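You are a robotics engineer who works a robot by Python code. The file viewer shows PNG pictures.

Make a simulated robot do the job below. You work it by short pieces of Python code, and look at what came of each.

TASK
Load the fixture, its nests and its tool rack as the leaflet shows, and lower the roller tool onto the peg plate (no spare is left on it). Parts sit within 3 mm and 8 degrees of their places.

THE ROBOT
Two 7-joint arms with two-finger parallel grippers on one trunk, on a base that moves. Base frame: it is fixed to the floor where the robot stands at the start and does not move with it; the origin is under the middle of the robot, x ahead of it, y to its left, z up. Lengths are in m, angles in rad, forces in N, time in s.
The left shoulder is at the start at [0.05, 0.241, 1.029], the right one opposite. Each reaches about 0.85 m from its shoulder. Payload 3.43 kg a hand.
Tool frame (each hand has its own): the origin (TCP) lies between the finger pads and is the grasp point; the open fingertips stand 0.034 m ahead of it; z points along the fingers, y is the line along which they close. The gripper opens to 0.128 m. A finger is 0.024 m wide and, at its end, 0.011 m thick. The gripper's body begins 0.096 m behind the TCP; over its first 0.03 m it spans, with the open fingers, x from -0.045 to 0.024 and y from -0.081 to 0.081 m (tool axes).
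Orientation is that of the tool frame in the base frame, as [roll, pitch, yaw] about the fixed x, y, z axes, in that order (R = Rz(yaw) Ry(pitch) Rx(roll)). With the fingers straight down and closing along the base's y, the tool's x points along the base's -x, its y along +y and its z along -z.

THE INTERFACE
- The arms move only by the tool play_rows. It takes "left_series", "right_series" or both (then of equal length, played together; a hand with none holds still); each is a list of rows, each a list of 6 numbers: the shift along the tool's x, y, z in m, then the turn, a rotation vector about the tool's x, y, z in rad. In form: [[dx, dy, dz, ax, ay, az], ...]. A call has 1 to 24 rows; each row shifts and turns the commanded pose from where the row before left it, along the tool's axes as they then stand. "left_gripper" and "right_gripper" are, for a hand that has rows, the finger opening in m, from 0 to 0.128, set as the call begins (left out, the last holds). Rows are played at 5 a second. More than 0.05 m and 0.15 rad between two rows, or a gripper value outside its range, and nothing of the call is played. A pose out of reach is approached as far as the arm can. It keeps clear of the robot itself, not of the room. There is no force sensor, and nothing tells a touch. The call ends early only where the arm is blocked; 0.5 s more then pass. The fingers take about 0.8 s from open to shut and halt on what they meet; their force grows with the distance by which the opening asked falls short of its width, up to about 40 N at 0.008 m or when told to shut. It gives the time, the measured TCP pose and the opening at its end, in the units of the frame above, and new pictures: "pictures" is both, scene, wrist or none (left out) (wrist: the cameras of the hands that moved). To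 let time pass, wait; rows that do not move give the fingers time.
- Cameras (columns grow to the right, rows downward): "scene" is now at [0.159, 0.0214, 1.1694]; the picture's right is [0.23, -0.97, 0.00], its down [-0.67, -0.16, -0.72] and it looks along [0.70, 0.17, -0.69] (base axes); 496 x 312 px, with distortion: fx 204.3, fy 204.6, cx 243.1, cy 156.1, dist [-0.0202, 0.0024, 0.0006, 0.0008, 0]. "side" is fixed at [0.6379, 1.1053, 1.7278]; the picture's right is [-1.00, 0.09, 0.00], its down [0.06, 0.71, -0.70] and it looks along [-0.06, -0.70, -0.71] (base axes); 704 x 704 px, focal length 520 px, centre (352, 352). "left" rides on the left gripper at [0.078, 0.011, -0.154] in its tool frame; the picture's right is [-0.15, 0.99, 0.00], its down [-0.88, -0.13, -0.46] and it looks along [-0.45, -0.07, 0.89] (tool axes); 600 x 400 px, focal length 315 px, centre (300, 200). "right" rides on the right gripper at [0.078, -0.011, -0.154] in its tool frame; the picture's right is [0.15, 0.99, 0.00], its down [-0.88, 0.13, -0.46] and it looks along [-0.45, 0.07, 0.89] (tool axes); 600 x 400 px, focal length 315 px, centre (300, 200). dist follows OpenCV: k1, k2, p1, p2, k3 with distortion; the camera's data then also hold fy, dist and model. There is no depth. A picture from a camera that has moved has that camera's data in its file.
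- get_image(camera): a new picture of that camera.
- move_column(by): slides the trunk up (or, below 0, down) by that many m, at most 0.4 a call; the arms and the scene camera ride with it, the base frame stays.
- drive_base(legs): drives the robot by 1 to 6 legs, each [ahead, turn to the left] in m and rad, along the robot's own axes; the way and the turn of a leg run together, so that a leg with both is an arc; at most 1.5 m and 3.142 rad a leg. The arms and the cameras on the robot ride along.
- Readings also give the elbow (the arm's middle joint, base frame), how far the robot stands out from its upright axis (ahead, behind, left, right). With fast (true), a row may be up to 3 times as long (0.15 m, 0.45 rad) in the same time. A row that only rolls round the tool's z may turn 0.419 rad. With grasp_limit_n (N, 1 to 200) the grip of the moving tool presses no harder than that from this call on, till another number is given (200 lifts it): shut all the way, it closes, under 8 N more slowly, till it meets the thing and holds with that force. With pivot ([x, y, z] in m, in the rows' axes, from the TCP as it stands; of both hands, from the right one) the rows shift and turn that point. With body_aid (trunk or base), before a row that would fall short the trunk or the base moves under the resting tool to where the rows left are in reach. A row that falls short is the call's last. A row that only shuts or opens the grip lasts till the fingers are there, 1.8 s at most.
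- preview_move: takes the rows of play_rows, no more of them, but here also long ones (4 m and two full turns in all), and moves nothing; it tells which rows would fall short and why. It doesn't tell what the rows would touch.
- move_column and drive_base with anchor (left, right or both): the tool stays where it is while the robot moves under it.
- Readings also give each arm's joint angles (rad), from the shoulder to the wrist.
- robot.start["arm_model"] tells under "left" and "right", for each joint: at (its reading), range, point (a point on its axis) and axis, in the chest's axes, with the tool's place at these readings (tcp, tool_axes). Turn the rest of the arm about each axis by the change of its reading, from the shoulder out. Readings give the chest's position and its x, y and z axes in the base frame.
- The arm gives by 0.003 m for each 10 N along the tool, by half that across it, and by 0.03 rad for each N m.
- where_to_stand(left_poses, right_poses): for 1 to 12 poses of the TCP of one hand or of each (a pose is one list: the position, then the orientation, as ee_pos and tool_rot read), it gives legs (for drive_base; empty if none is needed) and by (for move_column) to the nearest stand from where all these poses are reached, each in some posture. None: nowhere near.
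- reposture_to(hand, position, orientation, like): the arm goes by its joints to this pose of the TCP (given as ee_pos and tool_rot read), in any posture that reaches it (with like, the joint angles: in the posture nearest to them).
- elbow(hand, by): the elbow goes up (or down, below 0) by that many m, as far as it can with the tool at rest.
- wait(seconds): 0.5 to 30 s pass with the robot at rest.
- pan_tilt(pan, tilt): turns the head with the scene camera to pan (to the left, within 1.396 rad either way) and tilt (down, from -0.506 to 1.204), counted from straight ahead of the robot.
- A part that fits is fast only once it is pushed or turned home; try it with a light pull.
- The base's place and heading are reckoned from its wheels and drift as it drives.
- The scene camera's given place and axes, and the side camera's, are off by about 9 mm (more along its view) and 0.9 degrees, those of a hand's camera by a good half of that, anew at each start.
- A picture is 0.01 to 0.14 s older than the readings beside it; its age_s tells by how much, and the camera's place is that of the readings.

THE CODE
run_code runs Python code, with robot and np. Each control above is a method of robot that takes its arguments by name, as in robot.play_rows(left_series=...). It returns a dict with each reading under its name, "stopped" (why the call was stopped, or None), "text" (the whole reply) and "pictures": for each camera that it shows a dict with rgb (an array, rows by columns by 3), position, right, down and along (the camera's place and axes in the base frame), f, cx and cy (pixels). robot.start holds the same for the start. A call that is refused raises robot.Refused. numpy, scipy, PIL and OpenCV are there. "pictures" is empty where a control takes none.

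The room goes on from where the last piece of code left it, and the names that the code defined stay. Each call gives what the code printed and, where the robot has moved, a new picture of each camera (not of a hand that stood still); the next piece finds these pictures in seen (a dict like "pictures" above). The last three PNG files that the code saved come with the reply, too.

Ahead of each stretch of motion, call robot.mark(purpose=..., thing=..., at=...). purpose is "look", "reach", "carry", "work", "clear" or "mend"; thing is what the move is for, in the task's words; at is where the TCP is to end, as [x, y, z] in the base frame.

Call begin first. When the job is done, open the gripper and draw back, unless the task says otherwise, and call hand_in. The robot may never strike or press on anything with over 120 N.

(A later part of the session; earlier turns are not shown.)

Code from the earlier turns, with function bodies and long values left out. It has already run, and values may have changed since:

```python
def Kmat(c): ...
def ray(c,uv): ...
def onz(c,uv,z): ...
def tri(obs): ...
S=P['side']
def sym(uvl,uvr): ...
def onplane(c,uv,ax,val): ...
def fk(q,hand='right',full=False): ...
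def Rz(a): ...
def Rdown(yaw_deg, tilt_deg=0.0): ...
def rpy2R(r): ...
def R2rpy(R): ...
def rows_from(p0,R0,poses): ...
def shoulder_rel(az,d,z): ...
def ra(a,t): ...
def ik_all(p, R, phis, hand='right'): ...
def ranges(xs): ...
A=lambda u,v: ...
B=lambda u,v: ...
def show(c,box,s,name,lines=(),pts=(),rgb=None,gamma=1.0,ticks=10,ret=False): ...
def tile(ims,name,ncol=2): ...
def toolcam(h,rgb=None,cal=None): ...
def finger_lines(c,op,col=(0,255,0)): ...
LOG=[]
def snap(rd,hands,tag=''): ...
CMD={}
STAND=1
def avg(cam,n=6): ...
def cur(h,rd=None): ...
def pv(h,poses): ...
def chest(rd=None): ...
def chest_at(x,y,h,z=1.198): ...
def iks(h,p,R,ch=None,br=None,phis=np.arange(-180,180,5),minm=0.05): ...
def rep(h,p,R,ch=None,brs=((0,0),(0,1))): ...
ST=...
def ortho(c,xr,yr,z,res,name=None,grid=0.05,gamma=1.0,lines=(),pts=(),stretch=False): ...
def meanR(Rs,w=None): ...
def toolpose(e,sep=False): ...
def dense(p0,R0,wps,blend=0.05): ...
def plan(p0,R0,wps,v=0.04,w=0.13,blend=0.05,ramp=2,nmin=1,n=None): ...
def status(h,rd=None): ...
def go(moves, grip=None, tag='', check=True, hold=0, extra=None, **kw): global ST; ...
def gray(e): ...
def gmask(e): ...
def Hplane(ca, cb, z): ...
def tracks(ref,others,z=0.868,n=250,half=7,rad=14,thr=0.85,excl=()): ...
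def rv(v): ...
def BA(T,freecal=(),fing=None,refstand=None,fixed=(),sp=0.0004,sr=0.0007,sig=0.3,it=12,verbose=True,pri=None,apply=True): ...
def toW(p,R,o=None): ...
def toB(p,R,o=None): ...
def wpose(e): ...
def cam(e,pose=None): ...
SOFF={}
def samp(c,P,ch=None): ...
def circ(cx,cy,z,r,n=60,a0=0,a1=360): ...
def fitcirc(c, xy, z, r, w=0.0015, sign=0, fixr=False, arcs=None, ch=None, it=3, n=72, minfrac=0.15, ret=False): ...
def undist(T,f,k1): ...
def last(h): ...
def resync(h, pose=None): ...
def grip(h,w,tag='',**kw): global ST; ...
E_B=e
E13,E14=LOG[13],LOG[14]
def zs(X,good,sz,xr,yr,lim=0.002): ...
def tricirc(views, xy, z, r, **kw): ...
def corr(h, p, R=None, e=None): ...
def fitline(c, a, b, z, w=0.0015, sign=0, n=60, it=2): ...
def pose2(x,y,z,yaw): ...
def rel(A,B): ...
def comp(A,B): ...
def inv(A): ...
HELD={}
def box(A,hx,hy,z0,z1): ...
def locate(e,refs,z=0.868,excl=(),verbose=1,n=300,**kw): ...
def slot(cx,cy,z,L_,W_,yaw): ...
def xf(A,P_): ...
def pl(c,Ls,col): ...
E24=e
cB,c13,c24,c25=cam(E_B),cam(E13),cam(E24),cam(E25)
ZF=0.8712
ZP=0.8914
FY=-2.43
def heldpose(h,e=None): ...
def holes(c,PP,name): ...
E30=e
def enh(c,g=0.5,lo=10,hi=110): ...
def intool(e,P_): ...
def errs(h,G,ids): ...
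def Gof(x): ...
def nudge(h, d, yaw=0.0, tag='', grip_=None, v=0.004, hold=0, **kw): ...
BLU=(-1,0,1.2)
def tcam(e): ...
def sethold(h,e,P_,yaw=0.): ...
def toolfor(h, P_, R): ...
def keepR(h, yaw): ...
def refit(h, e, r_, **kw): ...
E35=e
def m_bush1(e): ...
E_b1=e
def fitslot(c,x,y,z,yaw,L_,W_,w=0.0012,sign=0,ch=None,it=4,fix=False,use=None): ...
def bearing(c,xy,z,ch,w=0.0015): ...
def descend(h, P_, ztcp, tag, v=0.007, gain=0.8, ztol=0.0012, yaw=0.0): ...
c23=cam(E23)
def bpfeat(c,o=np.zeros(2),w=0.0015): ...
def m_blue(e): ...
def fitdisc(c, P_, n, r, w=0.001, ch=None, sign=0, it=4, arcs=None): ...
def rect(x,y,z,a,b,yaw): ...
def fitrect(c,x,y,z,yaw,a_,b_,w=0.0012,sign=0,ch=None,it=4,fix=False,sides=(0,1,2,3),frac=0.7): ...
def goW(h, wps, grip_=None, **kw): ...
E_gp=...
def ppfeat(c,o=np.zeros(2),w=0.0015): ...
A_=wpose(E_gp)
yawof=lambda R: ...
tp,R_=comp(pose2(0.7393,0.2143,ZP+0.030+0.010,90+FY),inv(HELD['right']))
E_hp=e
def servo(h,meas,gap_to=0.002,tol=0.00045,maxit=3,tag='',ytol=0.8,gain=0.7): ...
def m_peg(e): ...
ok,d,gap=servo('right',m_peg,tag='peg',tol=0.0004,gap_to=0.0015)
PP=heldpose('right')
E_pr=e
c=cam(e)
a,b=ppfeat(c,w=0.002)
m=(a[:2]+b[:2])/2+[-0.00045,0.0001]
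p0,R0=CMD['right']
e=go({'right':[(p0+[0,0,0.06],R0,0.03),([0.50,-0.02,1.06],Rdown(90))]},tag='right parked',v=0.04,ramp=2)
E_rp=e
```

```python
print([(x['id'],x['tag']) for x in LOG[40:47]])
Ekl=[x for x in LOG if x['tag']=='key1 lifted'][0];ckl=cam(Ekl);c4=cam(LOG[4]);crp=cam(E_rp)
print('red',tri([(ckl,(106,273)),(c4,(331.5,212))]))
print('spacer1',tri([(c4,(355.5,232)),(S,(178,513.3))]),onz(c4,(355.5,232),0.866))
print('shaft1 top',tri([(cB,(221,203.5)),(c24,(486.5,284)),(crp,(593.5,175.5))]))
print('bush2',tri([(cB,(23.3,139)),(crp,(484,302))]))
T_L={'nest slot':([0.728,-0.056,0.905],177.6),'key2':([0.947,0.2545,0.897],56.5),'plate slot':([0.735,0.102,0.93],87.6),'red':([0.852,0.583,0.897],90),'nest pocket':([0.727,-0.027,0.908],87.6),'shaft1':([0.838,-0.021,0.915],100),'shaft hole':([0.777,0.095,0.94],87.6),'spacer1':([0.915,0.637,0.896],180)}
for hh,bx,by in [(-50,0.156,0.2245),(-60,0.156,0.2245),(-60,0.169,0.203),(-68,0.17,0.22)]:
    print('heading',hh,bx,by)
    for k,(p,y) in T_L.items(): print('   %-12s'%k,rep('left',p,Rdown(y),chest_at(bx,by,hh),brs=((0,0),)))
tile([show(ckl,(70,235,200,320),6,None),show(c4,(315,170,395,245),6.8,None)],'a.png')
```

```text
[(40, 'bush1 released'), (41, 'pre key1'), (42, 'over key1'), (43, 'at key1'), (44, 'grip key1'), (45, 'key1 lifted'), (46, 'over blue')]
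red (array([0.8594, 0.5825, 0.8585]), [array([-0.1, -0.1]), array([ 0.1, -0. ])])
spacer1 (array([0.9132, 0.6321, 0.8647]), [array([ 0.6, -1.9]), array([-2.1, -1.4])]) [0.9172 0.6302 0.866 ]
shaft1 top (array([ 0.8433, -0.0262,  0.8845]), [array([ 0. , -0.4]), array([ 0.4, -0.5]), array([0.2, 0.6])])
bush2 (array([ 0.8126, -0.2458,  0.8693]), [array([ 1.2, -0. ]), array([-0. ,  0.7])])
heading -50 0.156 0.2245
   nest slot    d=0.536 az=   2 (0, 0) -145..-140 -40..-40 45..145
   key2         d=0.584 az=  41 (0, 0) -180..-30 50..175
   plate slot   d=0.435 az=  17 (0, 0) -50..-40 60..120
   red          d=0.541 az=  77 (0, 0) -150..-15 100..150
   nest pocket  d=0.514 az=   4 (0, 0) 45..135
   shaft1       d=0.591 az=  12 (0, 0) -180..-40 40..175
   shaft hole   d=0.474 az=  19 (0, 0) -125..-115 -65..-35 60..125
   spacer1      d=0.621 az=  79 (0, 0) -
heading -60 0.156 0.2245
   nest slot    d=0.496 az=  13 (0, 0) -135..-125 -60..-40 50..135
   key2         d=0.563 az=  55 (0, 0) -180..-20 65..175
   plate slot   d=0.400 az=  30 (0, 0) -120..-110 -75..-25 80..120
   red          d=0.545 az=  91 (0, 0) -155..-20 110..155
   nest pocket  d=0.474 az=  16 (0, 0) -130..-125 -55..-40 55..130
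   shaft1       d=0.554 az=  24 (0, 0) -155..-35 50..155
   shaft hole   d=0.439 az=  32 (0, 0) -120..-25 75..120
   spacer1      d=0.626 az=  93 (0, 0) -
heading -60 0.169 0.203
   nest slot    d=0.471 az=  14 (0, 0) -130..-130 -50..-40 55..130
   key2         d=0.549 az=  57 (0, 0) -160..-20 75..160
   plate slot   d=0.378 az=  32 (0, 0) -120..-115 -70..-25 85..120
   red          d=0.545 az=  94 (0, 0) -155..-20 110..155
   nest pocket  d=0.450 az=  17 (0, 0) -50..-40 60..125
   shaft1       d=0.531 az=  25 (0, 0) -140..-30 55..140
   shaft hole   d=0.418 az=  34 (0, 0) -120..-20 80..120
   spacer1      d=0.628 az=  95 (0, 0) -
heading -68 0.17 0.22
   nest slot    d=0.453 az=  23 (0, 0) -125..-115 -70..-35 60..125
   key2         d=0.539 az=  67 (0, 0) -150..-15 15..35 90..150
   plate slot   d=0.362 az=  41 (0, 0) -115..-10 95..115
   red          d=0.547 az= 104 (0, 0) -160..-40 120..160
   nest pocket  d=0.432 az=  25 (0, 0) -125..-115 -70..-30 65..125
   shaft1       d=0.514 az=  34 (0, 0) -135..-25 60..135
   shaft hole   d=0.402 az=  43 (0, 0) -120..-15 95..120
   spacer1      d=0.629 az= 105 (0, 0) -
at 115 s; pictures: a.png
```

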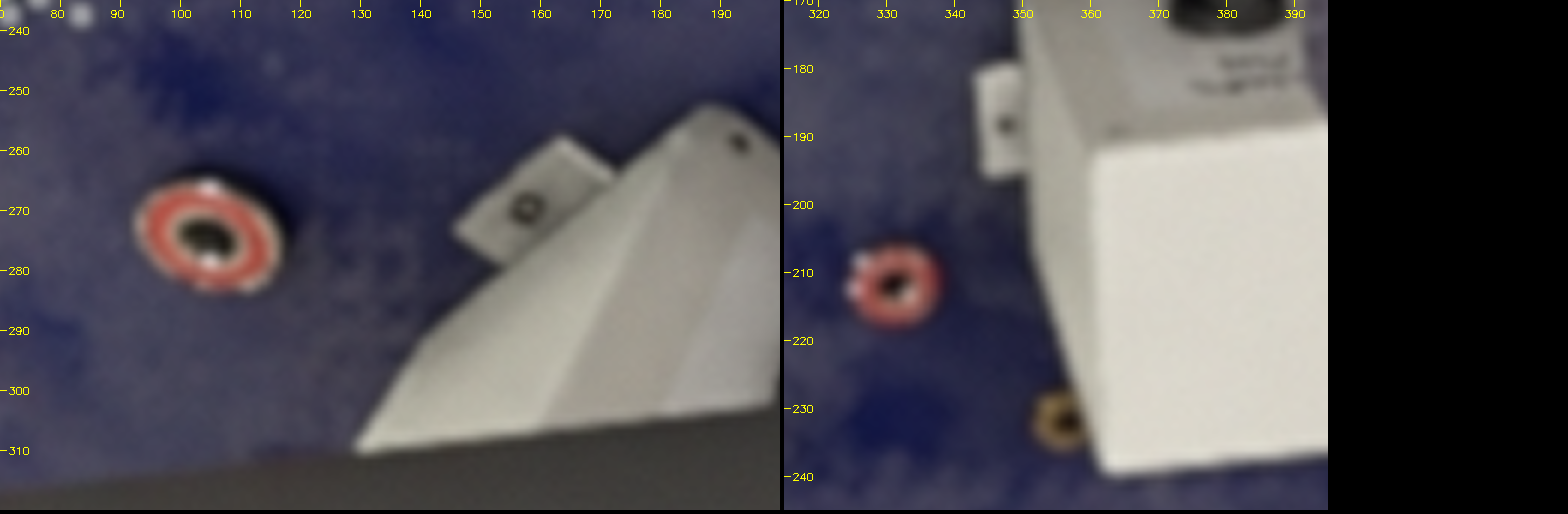

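```python
def drive(legs,look=None):
    global ST,STAND
    old=ST;c0=(np.r_[old['robot x, y, heading'][:2],0],Rz(old['robot x, y, heading'][2]))
    rd=robot.drive_base(legs=[[float(a),float(b)] for a,b in legs]);ST=rd
    print(rd['stopped'],rd['robot x, y, heading'],rd['chest position'],rd['stands out'],rd['time'])
    def ch(rd):
        p,R=chest(rd);return np.r_[p[:2],0],Rz(np.arctan2(R[1,0],R[0,0]))
    G=comp(ch(rd),inv(ch(old)))
    for h in CMD: CMD[h]=comp(G,CMD[h])
    o=SOFF[STAND].copy();STAND+=1;SOFF[STAND]=o
    if look is not None: ST=dict(rd,**{k:v for k,v in robot.pan_tilt(pan=look[0],tilt=look[1]).items() if k=='head pan, tilt'})
    es=snap(dict(rd,pictures={}),['left','right'],'stand%d'%STAND)
    for h in CMD: status(h)
    return es
robot.mark(purpose="carry",thing="key, to its nest",at=[0.728,-0.056,0.905])
es=drive([[0,np.radians(-55)+0.022]],look=(0.9,0.8))
e=es['left'];e['held']=box(HELD['left'],0.023,0.007,-0.008,0.001);E_s2=e
REFS=[E_B,E13,E24,E30,E35,E_b1,E_rp,E_hp,E_pr]
EXC=[(0.739,0.214,0.03),(0.692,0.098,0.025)]
T_=locate(e,REFS,z=0.878,refstand=[0,1],excl=EXC);print(SOFF)
```

```text
None [0.1569, 0.2247, -0.955] [0.157, 0.2249, 1.1987] [0.464, 0.28, 0.604, 0.561] 118.1
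left t=118.1 pos [0.7132 0.1343 1.0105] err mm [-2.2 -1.6  0.6] mrad [-0.4  0.9 -0.6] open 0.0086 q [ 2.07  1.35 -1.98  1.91  1.7  -1.61  1.52] el [0.67 0.43 1.23] stop None
right t=118.1 pos [ 0.1651 -0.1957  1.0617] err mm [-1.7  2.2  1.6] mrad [-0.1 -2.5 -2.8] open 0.0347 q [ 2.18  1.03 -1.9   2.19 -1.21  1.56 -0.48] el [-0.14 -0.22  1.3 ] stop None
Traceback (most recent call last):
  File "code80", line 21, in <module>
    T_=locate(e,REFS,z=0.878,refstand=[0,1],excl=EXC);print(SOFF)
  File "code39", line 5, in locate
    X,good,sz=BA(T_,fixed=[r_['id'] for r_ in refs],refstand=kw.pop('refstand',list(SOFF.keys())),verbose=verbose,**kw)
              ~~^^^^^^^^^^^^^^^^^^^^^^^^^^^^^^^^^^^^^^^^^^^^^^^^^^^^^^^^^^^^^^^^^^^^^^^^^^^^^^^^^^^^^^^^^^^^^^^^^^^^^^^
KeyError: 'pose'
at 120 s; pictures: scene, right, left, side
```

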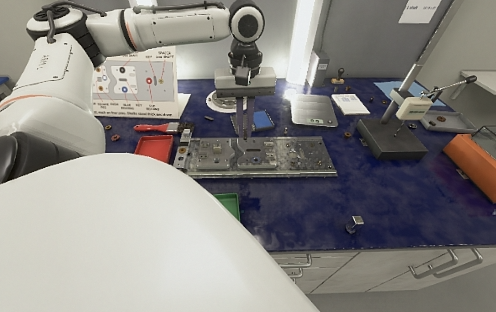

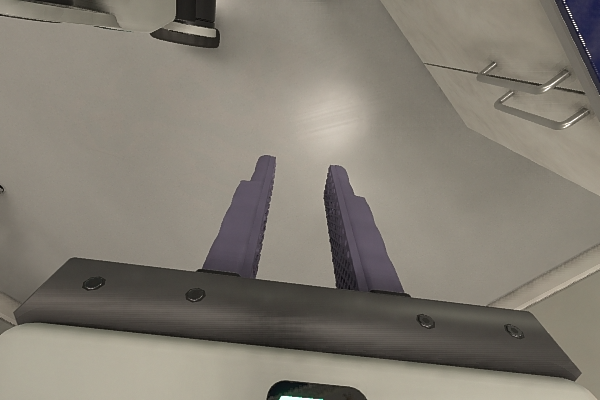

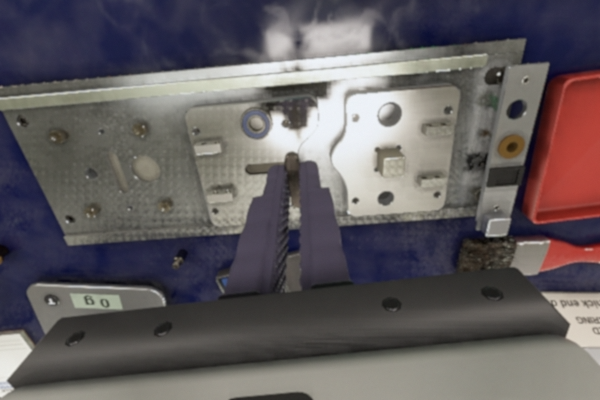

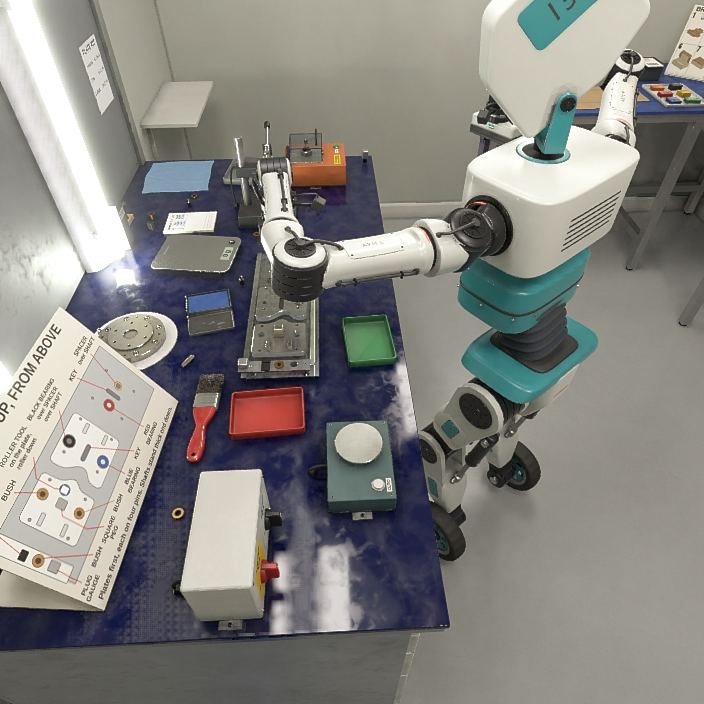

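```python
_locate=locate
def locate(e,refs,**kw):
    for r_ in refs:
        if 'pose' not in r_: r_['pose']=wpose(r_)
    return _locate(e,refs,**kw)
T_=locate(e,REFS,z=0.878,refstand=[0,1],excl=EXC);print(SOFF)
c=cam(e)
NS=np.array([0.7278,-0.0563]);NP=np.array([0.7273,-0.0269]);NH=np.array([0.7253,-0.0837])
print(fitcirc(c,NP,ZF,0.0142),fitcirc(c,NH,ZF,0.0063),ppfeat(c))
tp,R_=comp(pose2(NS[0],NS[1],ZF+0.0075+0.010,180+FY),inv(HELD['left']))
p0,R0=toW(*CMD['left'])
e=goW('left',[(tp+[0,0.004,0.04],R_,0.03),(tp,R_)],tag='key1 over nest',v=0.035,ramp=3);E_hk=e
e['held']=box(HELD['left'],0.023,0.007,-0.008,0.001)
c=cam(e);PP=heldpose('left');a=fitcirc(c,NP,ZF,0.0142,w=0.002);b=fitcirc(c,NH,ZF,0.0063,w=0.002);print(a,b)
show(c,(215,110,375,230),6,'a.png',pl(c,[circ(*NP,ZF,0.0142),circ(*NH,ZF,0.0063),slot(*NS,ZF,0.045,0.0113,FY)],(0,255,0))+pl(c,[xf(PP,slot(0,0,0,0.0395,0.01,0))],(255,0,0)),gamma=0.9)
```

```text
BA: 10 imgs 269 pts, median res 0.43 px, inliers 58%
stand 2 [-0.76 -3.96 -5.07] [0.41 0.43 0.76]
located [0.7129 0.1301 1.0103] vs readings [-0.   -0.    0.07] [ 0.2 -0.2 -0. ] n 60
{0: array([ 0.0013, -0.0032, -0.0078]), 1: array([-0., -0.,  0.]), 2: array([-0.0008, -0.004 , -0.0051])}
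[ 0.7278 -0.0269  0.0145  0.0003] [ 0.7257 -0.0835  0.0054  0.0002] (array([0.7813, 0.2116, 0.0079, 0.0001]), array([0.6982, 0.2147, 0.0106, 0.0001]))
left t=122.2 pos [ 0.7257 -0.052   0.9189] err mm [-3.   0.3 -0.2] mrad [-0.5 -0.9 -1.1] open 0.0086 q [ 1.72  0.73 -1.96  1.29  1.76 -1.33  1.44] el [0.68 0.24 1.23] stop None
held at [ 0.7244 -0.0558  0.8888] [  0.02   0.01 177.49]
[ 0.7277 -0.0263  0.014   0.0003] [ 0.726  -0.0838  0.0058  0.0002]
at 122 s; pictures: scene, left, side, a.png
```

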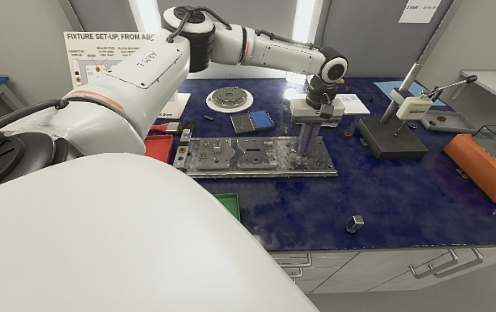

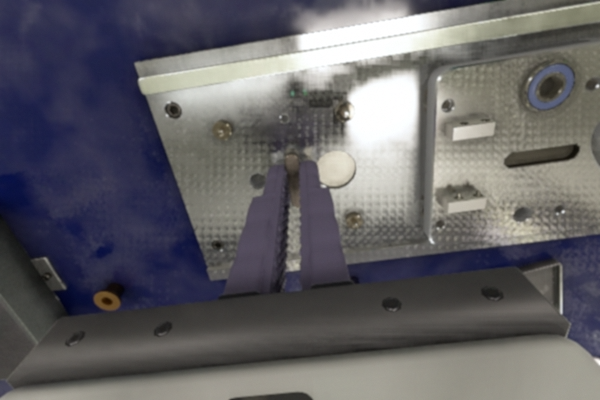

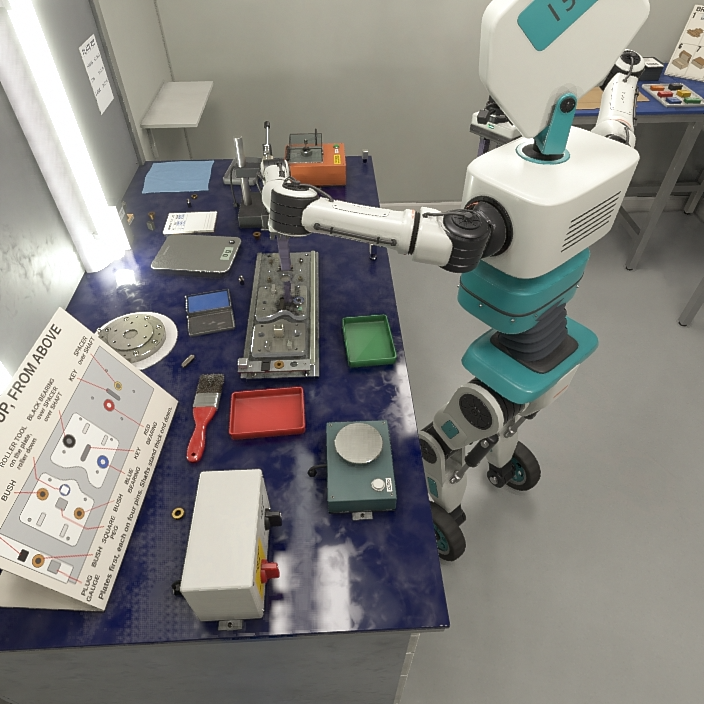

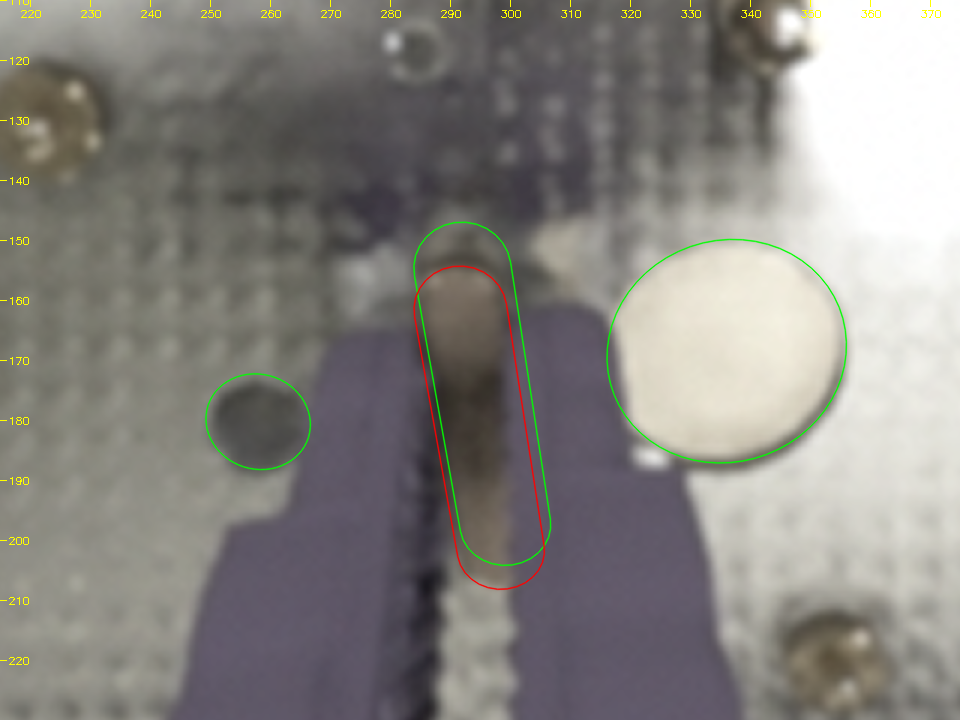

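```python
NS=np.array([0.728,-0.0565])
def m_key1(e):
    c=cam(e);PP=comp(wpose(e),HELD['left'])
    a=fitcirc(c,NP+[0.0004,0.0003],ZF,0.0142,w=0.0015,fixr=True,arcs=[(20,200)])[:2]-NP;b=fitcirc(c,NH+[0.0005,0],ZF,0.0061,w=0.0015,sign=1)[:2]-NH
    print('   ',np.round(a*1000,2),np.round(b*1000,2))
    d=NS+(a*.35+b*.65)-PP[0][:2];d[0]=np.sign(d[0])*max(abs(d[0])-0.0006,0)
    return d,PP[0][2]-0.0075-ZF,180+FY-yawof(PP[1])%360
ok,d,gap=servo('left',m_key1,tag='key1',tol=0.00045,gap_to=0.0015,gain=0.7)
if ok:
    e=nudge('left',[d[0]*.5,d[1]*.5,-gap-0.0042],tag='key1 in',v=0.002);print(m_key1(e))
e=last('left');c=cam(e);PP=heldpose('left')
show(c,(245,130,345,220),6,'a.png',pl(c,[xf(PP,slot(0,0,0,0.0395,0.01,0))],(255,0,0)),gamma=0.9)
```

```text
[0.69 0.19] [ 0.69 -0.11]
  off mm [ 3.73 -0.7 ] gap 10.1 yaw 0.08
left t=123.6 pos [ 0.7273 -0.0535  0.9111] err mm [-4.8 -1.   1. ] mrad [-0.5 -1.1 -1.5] open 0.0086 q [ 1.73  0.71 -2.    1.27  1.79 -1.3   1.42] el [0.68 0.23 1.23] stop None
    [-0.21  0.4 ] [-0.09  0.04]
  off mm [1.57 1.68] gap 3.0 yaw 0.10
left t=124.5 pos [ 0.7289 -0.0531  0.9096] err mm [-3.5 -1.1  0.7] mrad [-0.6 -1.4 -0.4] open 0.0086 q [ 1.72  0.71 -2.    1.26  1.79 -1.3   1.42] el [0.68 0.23 1.22] stop None
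    [0.19 0.27] [-0.   -0.04]
  off mm [-0.    0.22] gap 0.9 yaw -0.00
left t=125.8 pos [ 0.7296 -0.0523  0.907 ] err mm [-3.6 -0.4  2.9] mrad [ 0.1 -2.5 -1. ] open 0.0086 q [ 1.71  0.71 -2.    1.27  1.78 -1.29  1.42] el [0.68 0.23 1.22] stop None
    [0.12 0.63] [-0.04  0.33]
(array([ 0.    , -0.0002]), np.float64(-0.0019056148147216234), np.float64(0.07039615472436367))
held at [ 0.7279 -0.0558  0.8768] [ -0.03   0.12 177.5 ]
at 126 s; pictures: scene, left, side, a.png
```

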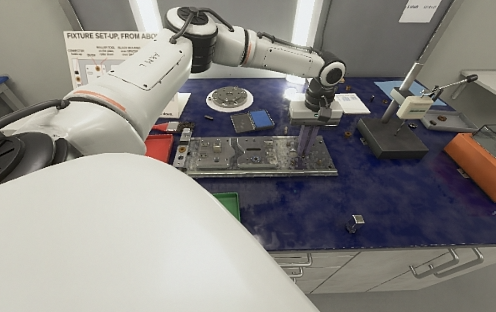

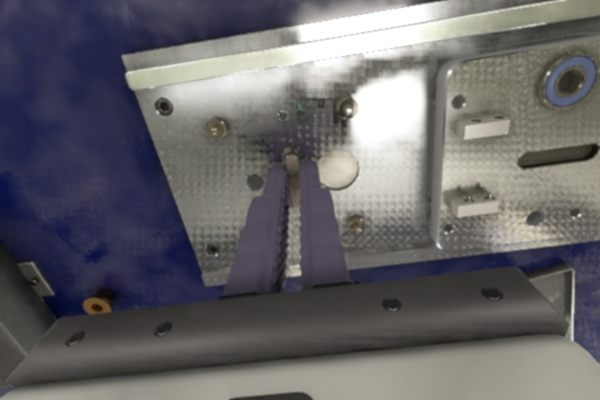

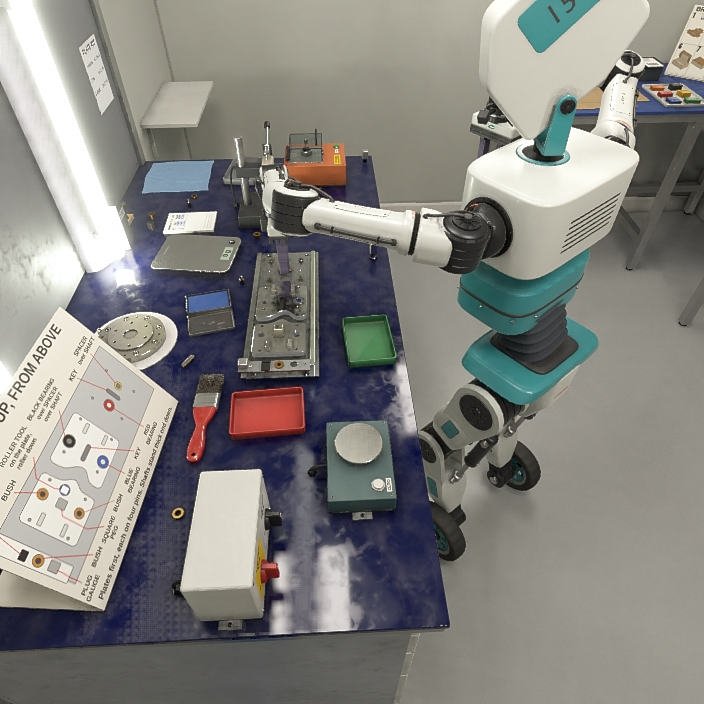

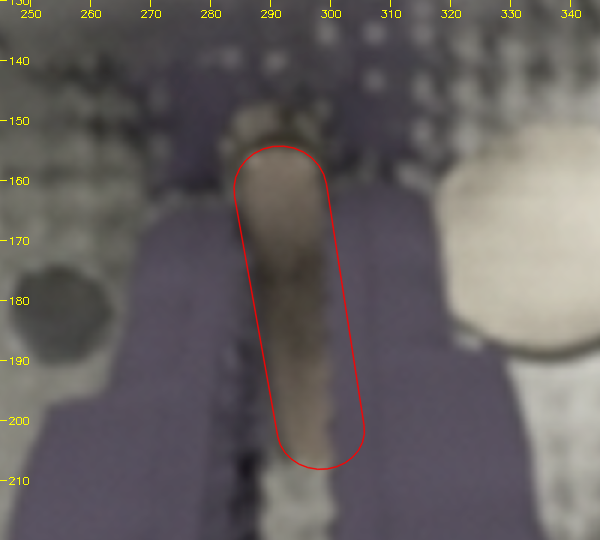

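```python
e=grip('left',0.022,'key1 released');E_k1r=e
c=cam(e);o=fitcirc(c,NP+[0.0002,0.0004],ZF,0.0142,w=0.0015,fixr=True,arcs=[(20,200)])[:2]-NP
show(c,(245,130,345,220),7,'a.png',pl(c,[slot(*(NS+o),ZF,0.045,0.0113,FY)],(0,255,0)),gamma=0.9)
```

```text
left t=126.6 pos [ 0.7287 -0.0541  0.9079] err mm [-3.8 -1.7  3.3] mrad [ 0.7 -4.9  0.6] open 0.0216 q [ 1.71  0.71 -2.    1.26  1.78 -1.29  1.42] el [0.68 0.23 1.22] stop None
at 127 s; pictures: scene, left, side, a.png
```

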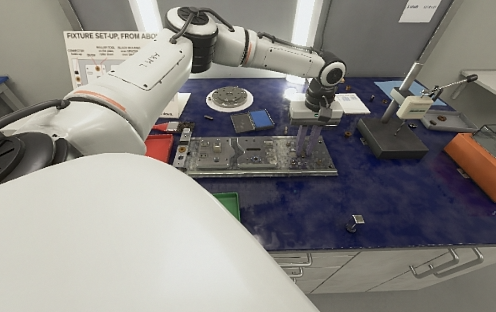

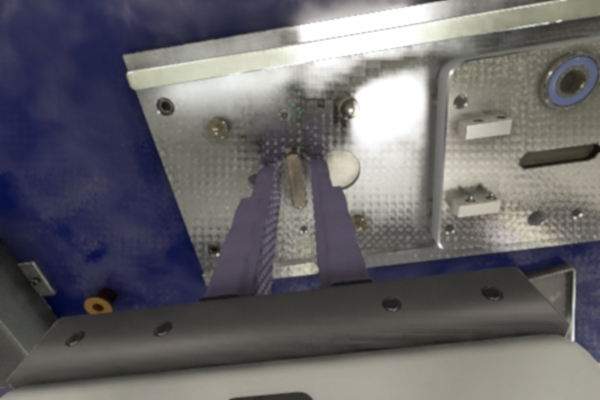

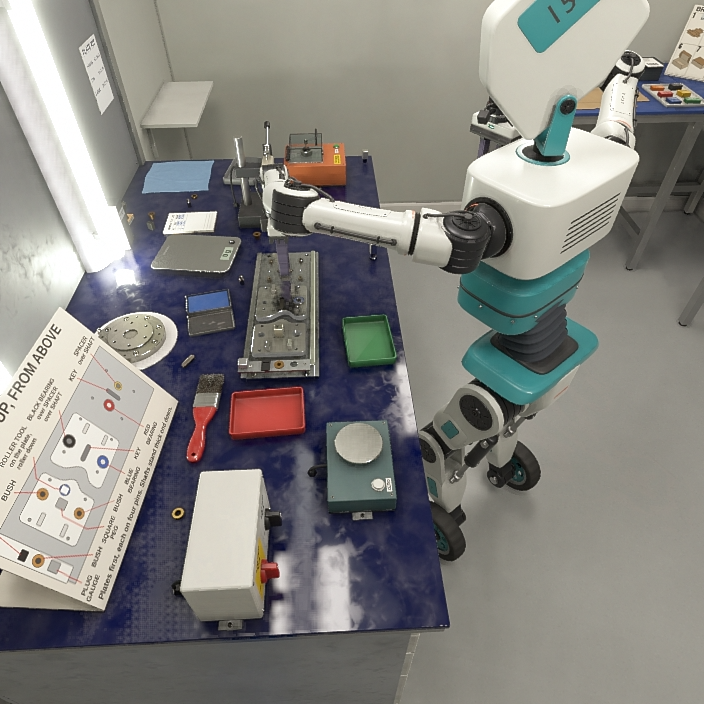

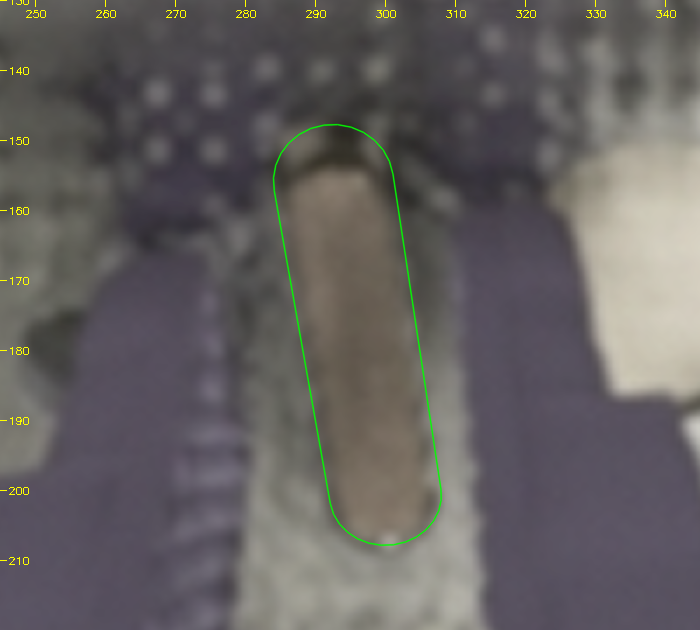

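```python
def pvW(h,wps,**kw):
    seq=plan(*CMD[h],[toB(w[0],w[1])+tuple(w[2:]) for w in wps],**kw);N=len(seq);idx=np.unique(np.round(np.linspace(0,N-1,min(N,24))).astype(int))
    return robot.preview_move(**{h+'_series':rows_from(*CMD[h],[seq[i] for i in idx])})['text']
K2=np.array([0.9473,0.2548,0.8675])
p0,R0=toW(*CMD['left'])
w1=[(p0+[0,0,0.07],R0,0.035),([K2[0],K2[1],0.975],Rdown(236.5),0.035),([K2[0],K2[1],0.915],Rdown(236.5))]
print(pvW('left',w1+[([K2[0],K2[1],0.897],Rdown(236.5),0),([K2[0],K2[1],0.98],Rdown(236.5)),([0.735,0.102,0.98],Rdown(267.6)),([0.735,0.102,0.925],Rdown(267.6))]))
robot.mark(purpose="reach",thing="second key",at=[0.947,0.255,0.897])
e=goW('left',w1,0.026,tag='over key2',v=0.04,ramp=3);E_k2=e
c=cam(e);k=fitslot(c,*K2,56.5,0.0395,0.010,w=0.003,sign=-1,it=6);print(k,intool(e,[k[0],k[1],K2[2]]))
show(c,(250,115,350,215),6,'a.png',pl(c,[slot(k[0],k[1],K2[2],k[3],k[4],k[2])],(255,0,0)),gamma=0.8)
```

```text
every row is in reach
left t=130.2 pos [0.9433 0.2593 0.9131] err mm [-4.4  0.5 -1.6] mrad [-0.3  1.5  1.2] open 0.0259 q [ 1.74  1.25 -2.05  0.89  1.82 -1.36  1.54] el [0.68 0.4  1.21] stop None
[ 0.9486  0.2557 56.2988  0.0404  0.0103  0.0001] [-0.0033 -0.0042  0.0461]
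at 130 s; pictures: scene, left, side, a.png
```

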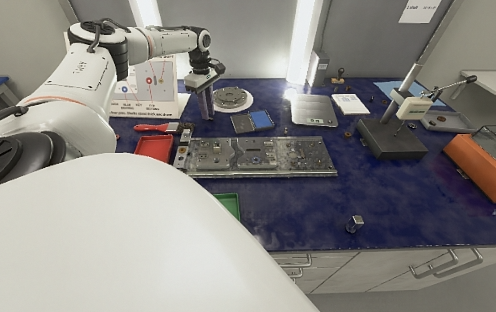

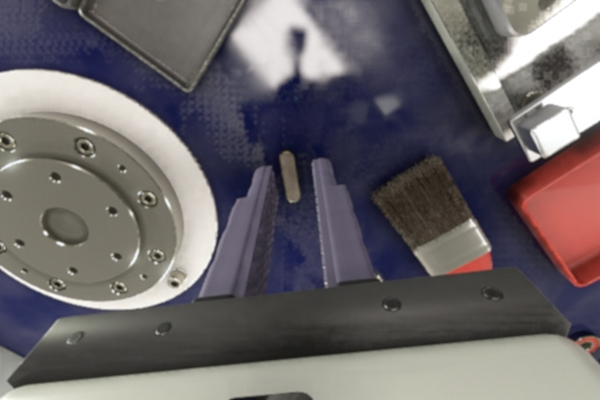

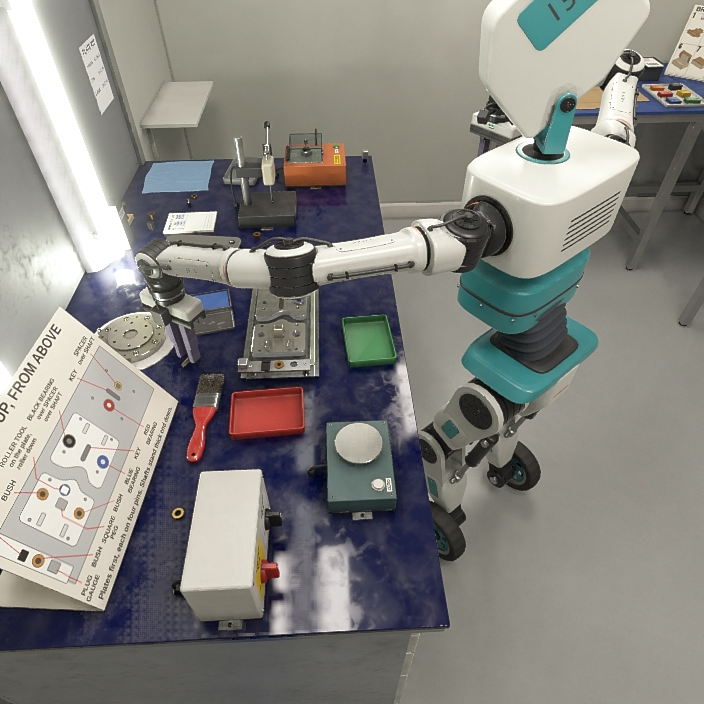

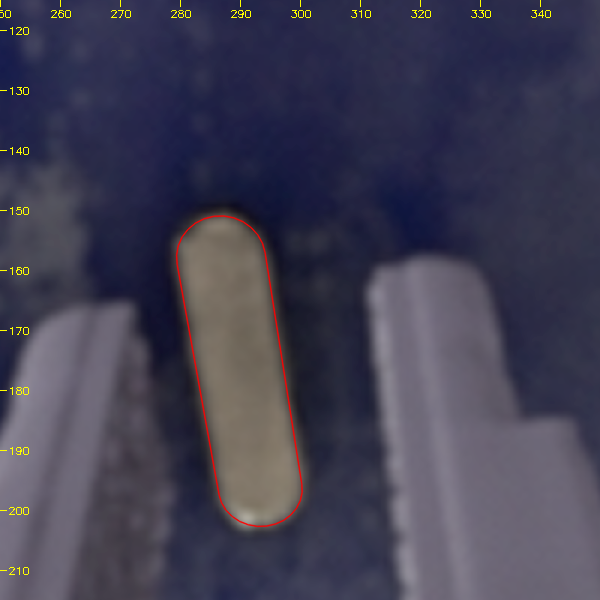

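```python
CMD['left']=(CMD['left'][0]+[-0.0037,-0.0005,0],CMD['left'][1])
e=goW('left',[([k[0],k[1],0.8965],Rdown(236.3))],tag='at key2',v=0.007,check=False)
k=fitslot(cam(e),*k[:2],K2[2],*k[2:5],sign=-1,w=0.002);q=intool(e,[k[0],k[1],K2[2]]);print(k,q,wpose(e)[0])
if wpose(e)[0][2]>0.8985: e=nudge('left',[0,0,0.897-wpose(e)[0][2]],tag='at key2')
e=grip('left',0.0,'grip key2');E_gk2=e
k=fitslot(cam(e),*k[:2],K2[2],k[2],0.0398,0.01,sign=-1,fix=True,w=0.002,use=lambda Q:(Q[:,0]<-0.01)|(Q[:,0]>0.018));q=intool(e,[k[0],k[1],K2[2]]);print(k,q,wpose(e)[0])
A_=wpose(e);HELD['left']=rel(A_,pose2(*(A_[0]+A_[1]@[q[0],0,q[2]]),yawof(A_[1])))
show(cam(e),(260,130,330,230),6,'a.png',pl(cam(e),[xf(comp(A_,HELD['left']),slot(0,0,0,0.0398,0.01,0))],(255,0,0)),gamma=0.7)
```

```text
left t=131.7 pos [0.9497 0.2587 0.8965] err mm [ 0.8 -1.4 -0.5] mrad [0.1 0.8 3.8] open 0.0259 q [ 1.66  1.21 -2.04  0.81  1.86 -1.32  1.5 ] el [0.68 0.39 1.2 ] stop None
[ 0.9488  0.2555 56.5494  0.0404  0.0102  0.0001] [-0.0006  0.0015  0.0285] [0.9497 0.2542 0.896 ]
left t=132.8 pos [0.9497 0.2591 0.895 ] err mm [ 0.5 -0.5 -1.5] mrad [ 1.6  1.5 -3.5] open 0.0092 q [ 1.66  1.21 -2.04  0.81  1.86 -1.32  1.5 ] el [0.68 0.39 1.2 ] stop None
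[ 0.9497  0.2548 53.6192  0.0398  0.01    0.0003] [ 0.0003 -0.0007  0.0279] [0.9493 0.2554 0.8954]
at 133 s; pictures: scene, left, side, a.png
```

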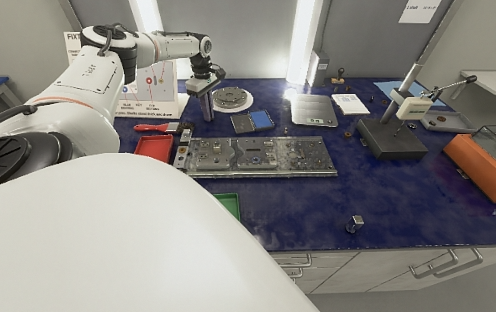

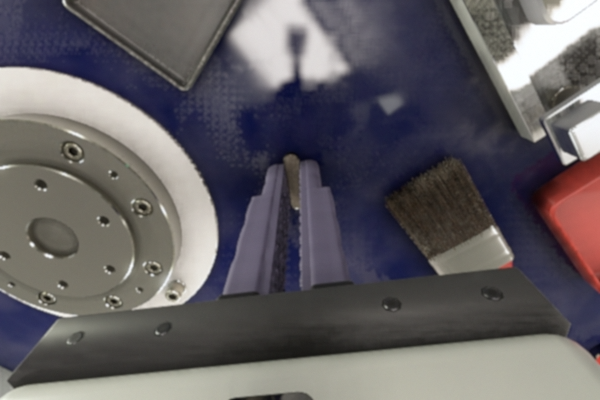

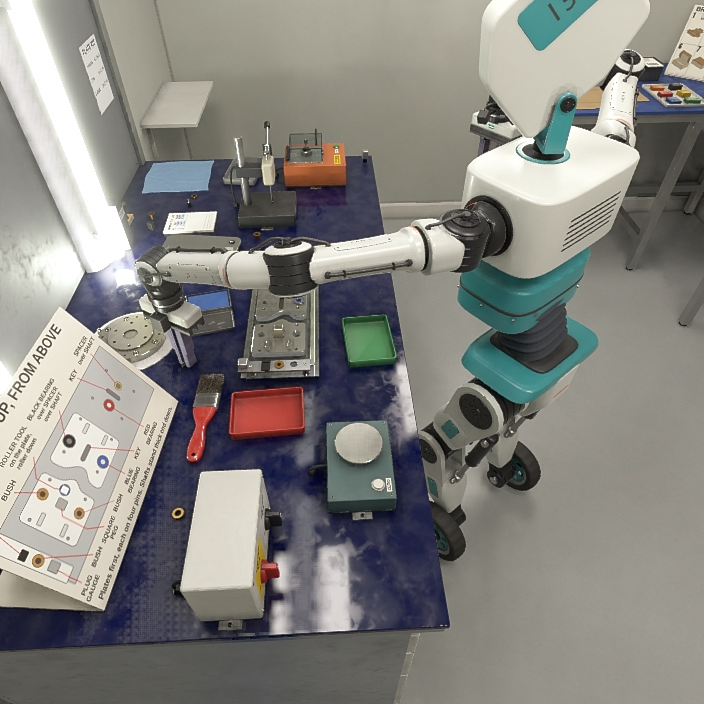

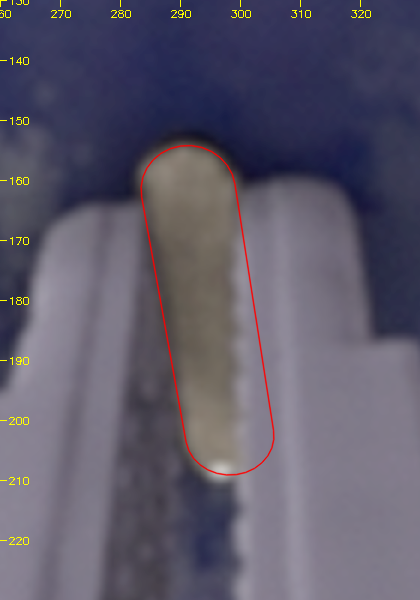

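```python
BS=np.array([0.7352,0.1019]);BH=np.array([0.7769,0.0947]);BP2=np.array([0.7778,0.1196]);BP1=np.array([0.6955,0.1234])
tp,R_=comp(pose2(BS[0],BS[1],ZP+0.0075+0.010,270+FY),inv(HELD['left']))
robot.mark(purpose="carry",thing="second key, to the bearing plate",at=[float(v) for v in tp-[0,0,0.012]])
p0,R0=toW(*CMD['left'])
e=goW('left',[(p0+[0,0,0.085],R0,0.035),(tp+[0.002,0.002,0.04],R_,0.03),(tp,R_)],tag='key2 over slot',v=0.035,ramp=3);E_hk2=e
e['held']=box(HELD['left'],0.023,0.007,-0.008,0.001)
def m_key2(e):
    c=cam(e);PP=comp(wpose(e),HELD['left'])
    a=fitcirc(c,BH,ZP,0.0061,w=0.002,sign=1);a=fitcirc(c,a[:2],ZP,0.0061,w=0.001,sign=1)[:2]-BH;b=bearing(c,np.array([0.6915,0.098])+a,0.8945,BLU)[0][:2]-[0.6915,0.0979]
    print('   ',np.round(a*1000,2),np.round(b*1000,2))
    d=BS+(a+b)/2-PP[0][:2];d[1]=np.sign(d[1])*max(abs(d[1])-0.0006,0)
    return d,PP[0][2]-0.0075-ZP,270+FY-yawof(PP[1])%360
print(m_key2(e));c=cam(e);PP=heldpose('left')
show(c,(205,110,385,230),5,'a.png',pl(c,[circ(*BH,ZP,0.0061),circ(0.6915,0.0979,0.8945,0.0118),slot(*BS,ZP,0.045,0.0113,90+FY)],(0,255,0))+pl(c,[xf(PP,slot(0,0,0,0.0395,0.01,0))],(255,0,0)),gamma=0.9)
```

```text
left t=136.0 pos [0.7386 0.1047 0.9347] err mm [ 1.8 -2.1 -1.5] mrad [ 0.2  1.8 -3.1] open 0.0088 q [ 1.91  1.23 -2.08  1.75  1.65 -1.37  2.98] el [0.68 0.39 1.23] stop None
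    [-0.52  0.39] [-0.73  0.25]
(array([-0.0023,  0.0017]), np.float64(0.008730786817515601), np.float64(0.19361397838224548))
held at [0.7368 0.0999 0.9076] [ -0.12   0.   -92.62]
at 136 s; pictures: scene, left, side, a.png
```

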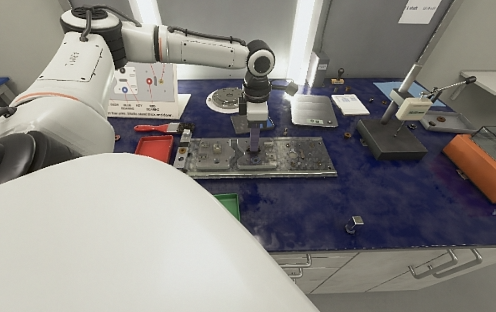

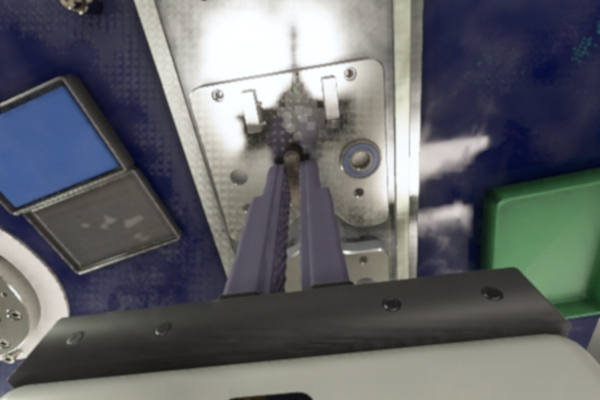

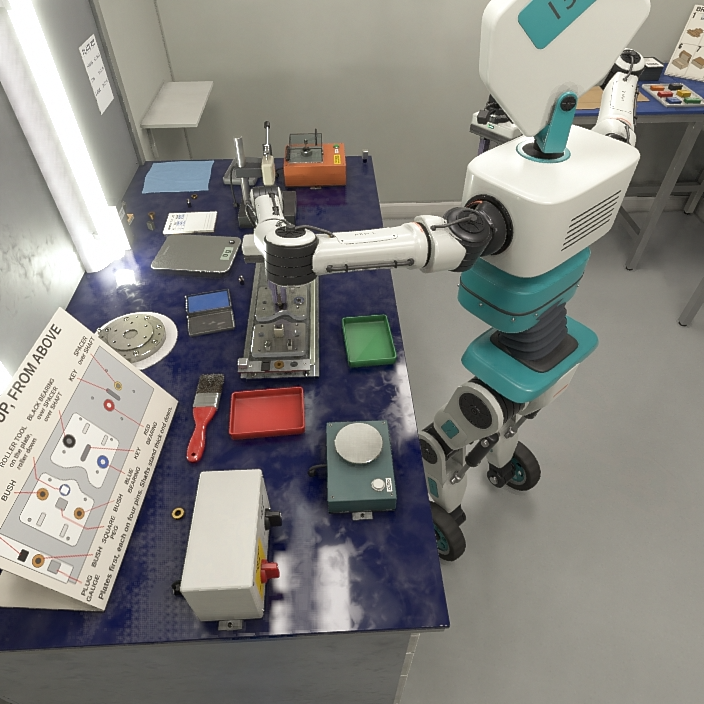

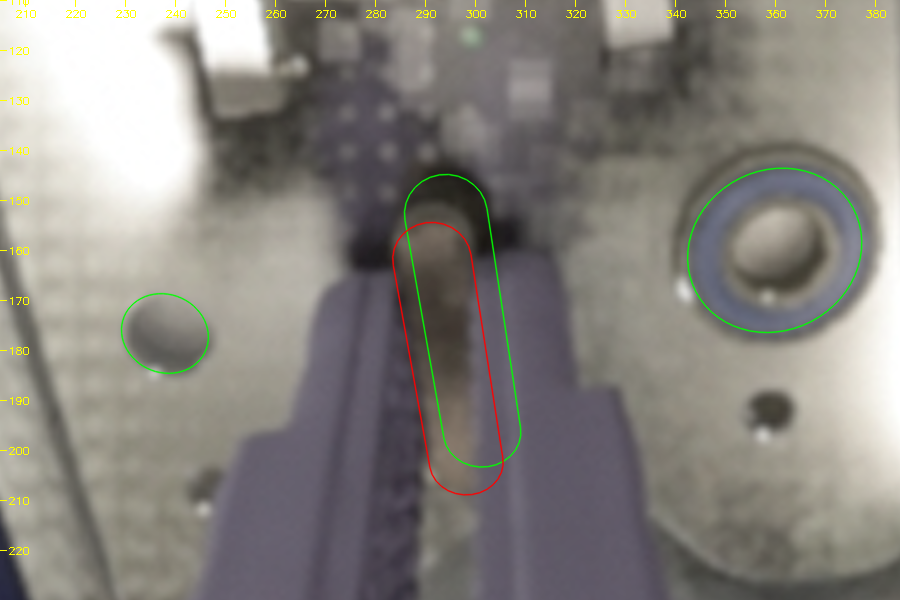

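```python
ok,d,gap=servo('left',m_key2,tag='key2',tol=0.00045,gap_to=0.0015,gain=0.65)
if ok:
    e=nudge('left',[d[0]*.5,d[1]*.5,-gap-0.0028],tag='key2 in',v=0.002);m=m_key2(e);print(m)
    if abs(m[0][0])<0.0007:
        e=grip('left',0.022,'key2 released');E_k2r=e
e=last('left');c=cam(e);a=fitcirc(c,BH,ZP,0.0061,w=0.002,sign=1)[:2]-BH
show(c,(245,130,345,220),6,'a.png',pl(c,[slot(*(BS+a),ZP,0.045,0.0113,90+FY)],(0,255,0)),gamma=0.9)
```

```text
[-0.52  0.39] [-0.73  0.25]
  off mm [-2.26  1.67] gap 8.7 yaw 0.19
left t=137.2 pos [0.7352 0.1072 0.9294] err mm [-0.3 -0.3 -0.1] mrad [ 0.8  2.2 -3.1] open 0.0088 q [ 1.9   1.24 -2.08  1.77  1.64 -1.36  2.99] el [0.68 0.4  1.23] stop None
    [-0.45  0.5 ] [-0.65  0.37]
  off mm [ 0.91 -0.  ] gap 2.8 yaw 0.18
left t=137.9 pos [0.7352 0.1067 0.9283] err mm [-0.3 -0.6 -0.1] mrad [ 1.5  2.2 -2.6] open 0.0088 q [ 1.89  1.23 -2.08  1.76  1.64 -1.35  2.98] el [0.68 0.4  1.23] stop None
    [-1.    0.98] [-0.96  0.83]
  off mm [-0.17  0.  ] gap 1.2 yaw 0.16
left t=139.0 pos [0.7353 0.1067 0.9283] err mm [-0.  -0.7  4.1] mrad [ 0.2  1.1 -4.7] open 0.0088 q [ 1.89  1.23 -2.08  1.76  1.64 -1.35  2.98] el [0.68 0.4  1.23] stop None
    [-0.94  1.03] [-0.87  0.91]
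(array([-0.0003,  0.    ]), np.float64(0.0012841758512340817), np.float64(0.2527746201658374))
left t=139.8 pos [0.7364 0.1065 0.9271] err mm [ 0.7 -1.   3. ] mrad [-0.6 -2.6 -5.5] open 0.0215 q [ 1.89  1.23 -2.08  1.76  1.64 -1.35  2.98] el [0.68 0.4  1.23] stop None
at 140 s; pictures: scene, left, side, a.png
```

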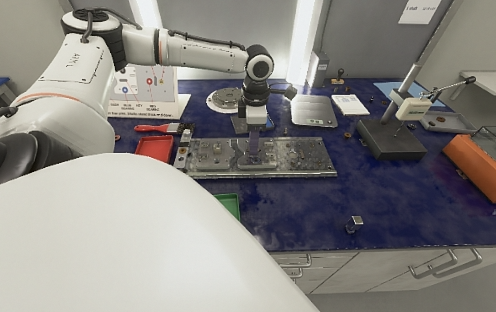

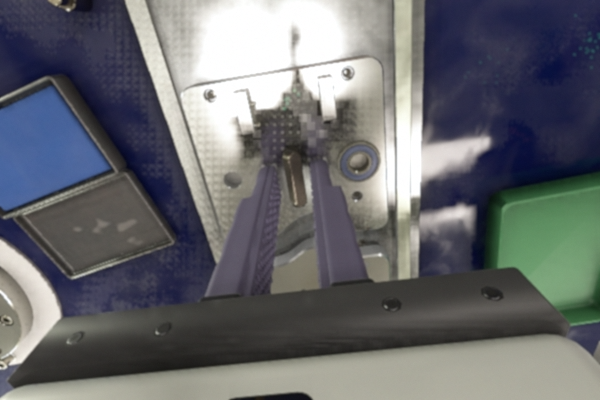

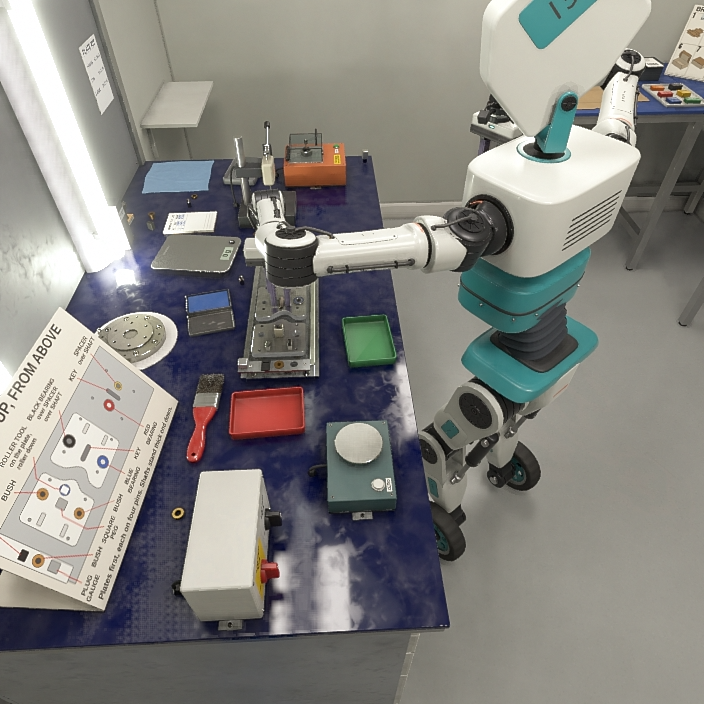

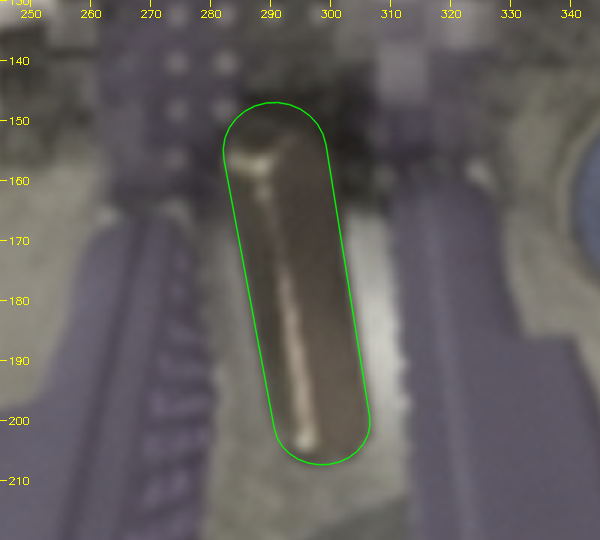

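```python
TIP=0.0357;ZT=0.859
En=[x for x in LOG if x['tag']=='key2 in'][0]
A6=avg('left',6);E_k2r['rgb']=A6['rgb'];E_k2r.pop('g',None)
ims=[]
for E_ in (E_hk2,En,E_k2r):
    c=cam(E_);a=fitcirc(c,BH,ZP,0.0061,w=0.002,sign=1)[:2]-BH;b=bearing(c,np.array([0.6915,0.098])+a,0.8945,BLU)[0][:2]-[0.6915,0.0979];o=(a+b)/2;print(a*1000,b*1000,wpose(E_)[0])
    ims.append(ortho(enh(c,0.8,20,170),(0.72+o[0],0.75+o[0]),(0.072+o[1],0.132+o[1]),ZP,0.00011,grid=0,lines=[(slot(*(BS+o),ZP,0.045,0.0113,90+FY),(0,255,0))]))
ims.append(ortho(c23,(0.72,0.75),(0.072,0.132),ZP,0.00011,grid=0,lines=[(slot(*BS,ZP,0.045,0.0113,90+FY),(0,255,0))]))
ims.append(ortho(enh(cam(E_k2r),0.8,20,170),(0.72+o[0],0.75+o[0]),(0.072+o[1],0.132+o[1]),ZP,0.00011,grid=0))
ims.append(ortho(cam(E_s2),(0.72,0.75),(0.072,0.132),ZP,0.00011,grid=0,lines=[(slot(*BS,ZP,0.045,0.0113,90+FY),(0,255,0))]))
tile(ims,'a.png',3)
```

```text
[-0.5197  0.3973] [-0.7265  0.2453] [0.737  0.1003 0.9356]
[-0.9387  1.0339] [-0.873   0.9117] [0.7347 0.1029 0.9281]
[-0.0983  0.1976] [-0.1225  0.117 ] [0.7349 0.1021 0.9272]
at 140 s; pictures: a.png
```

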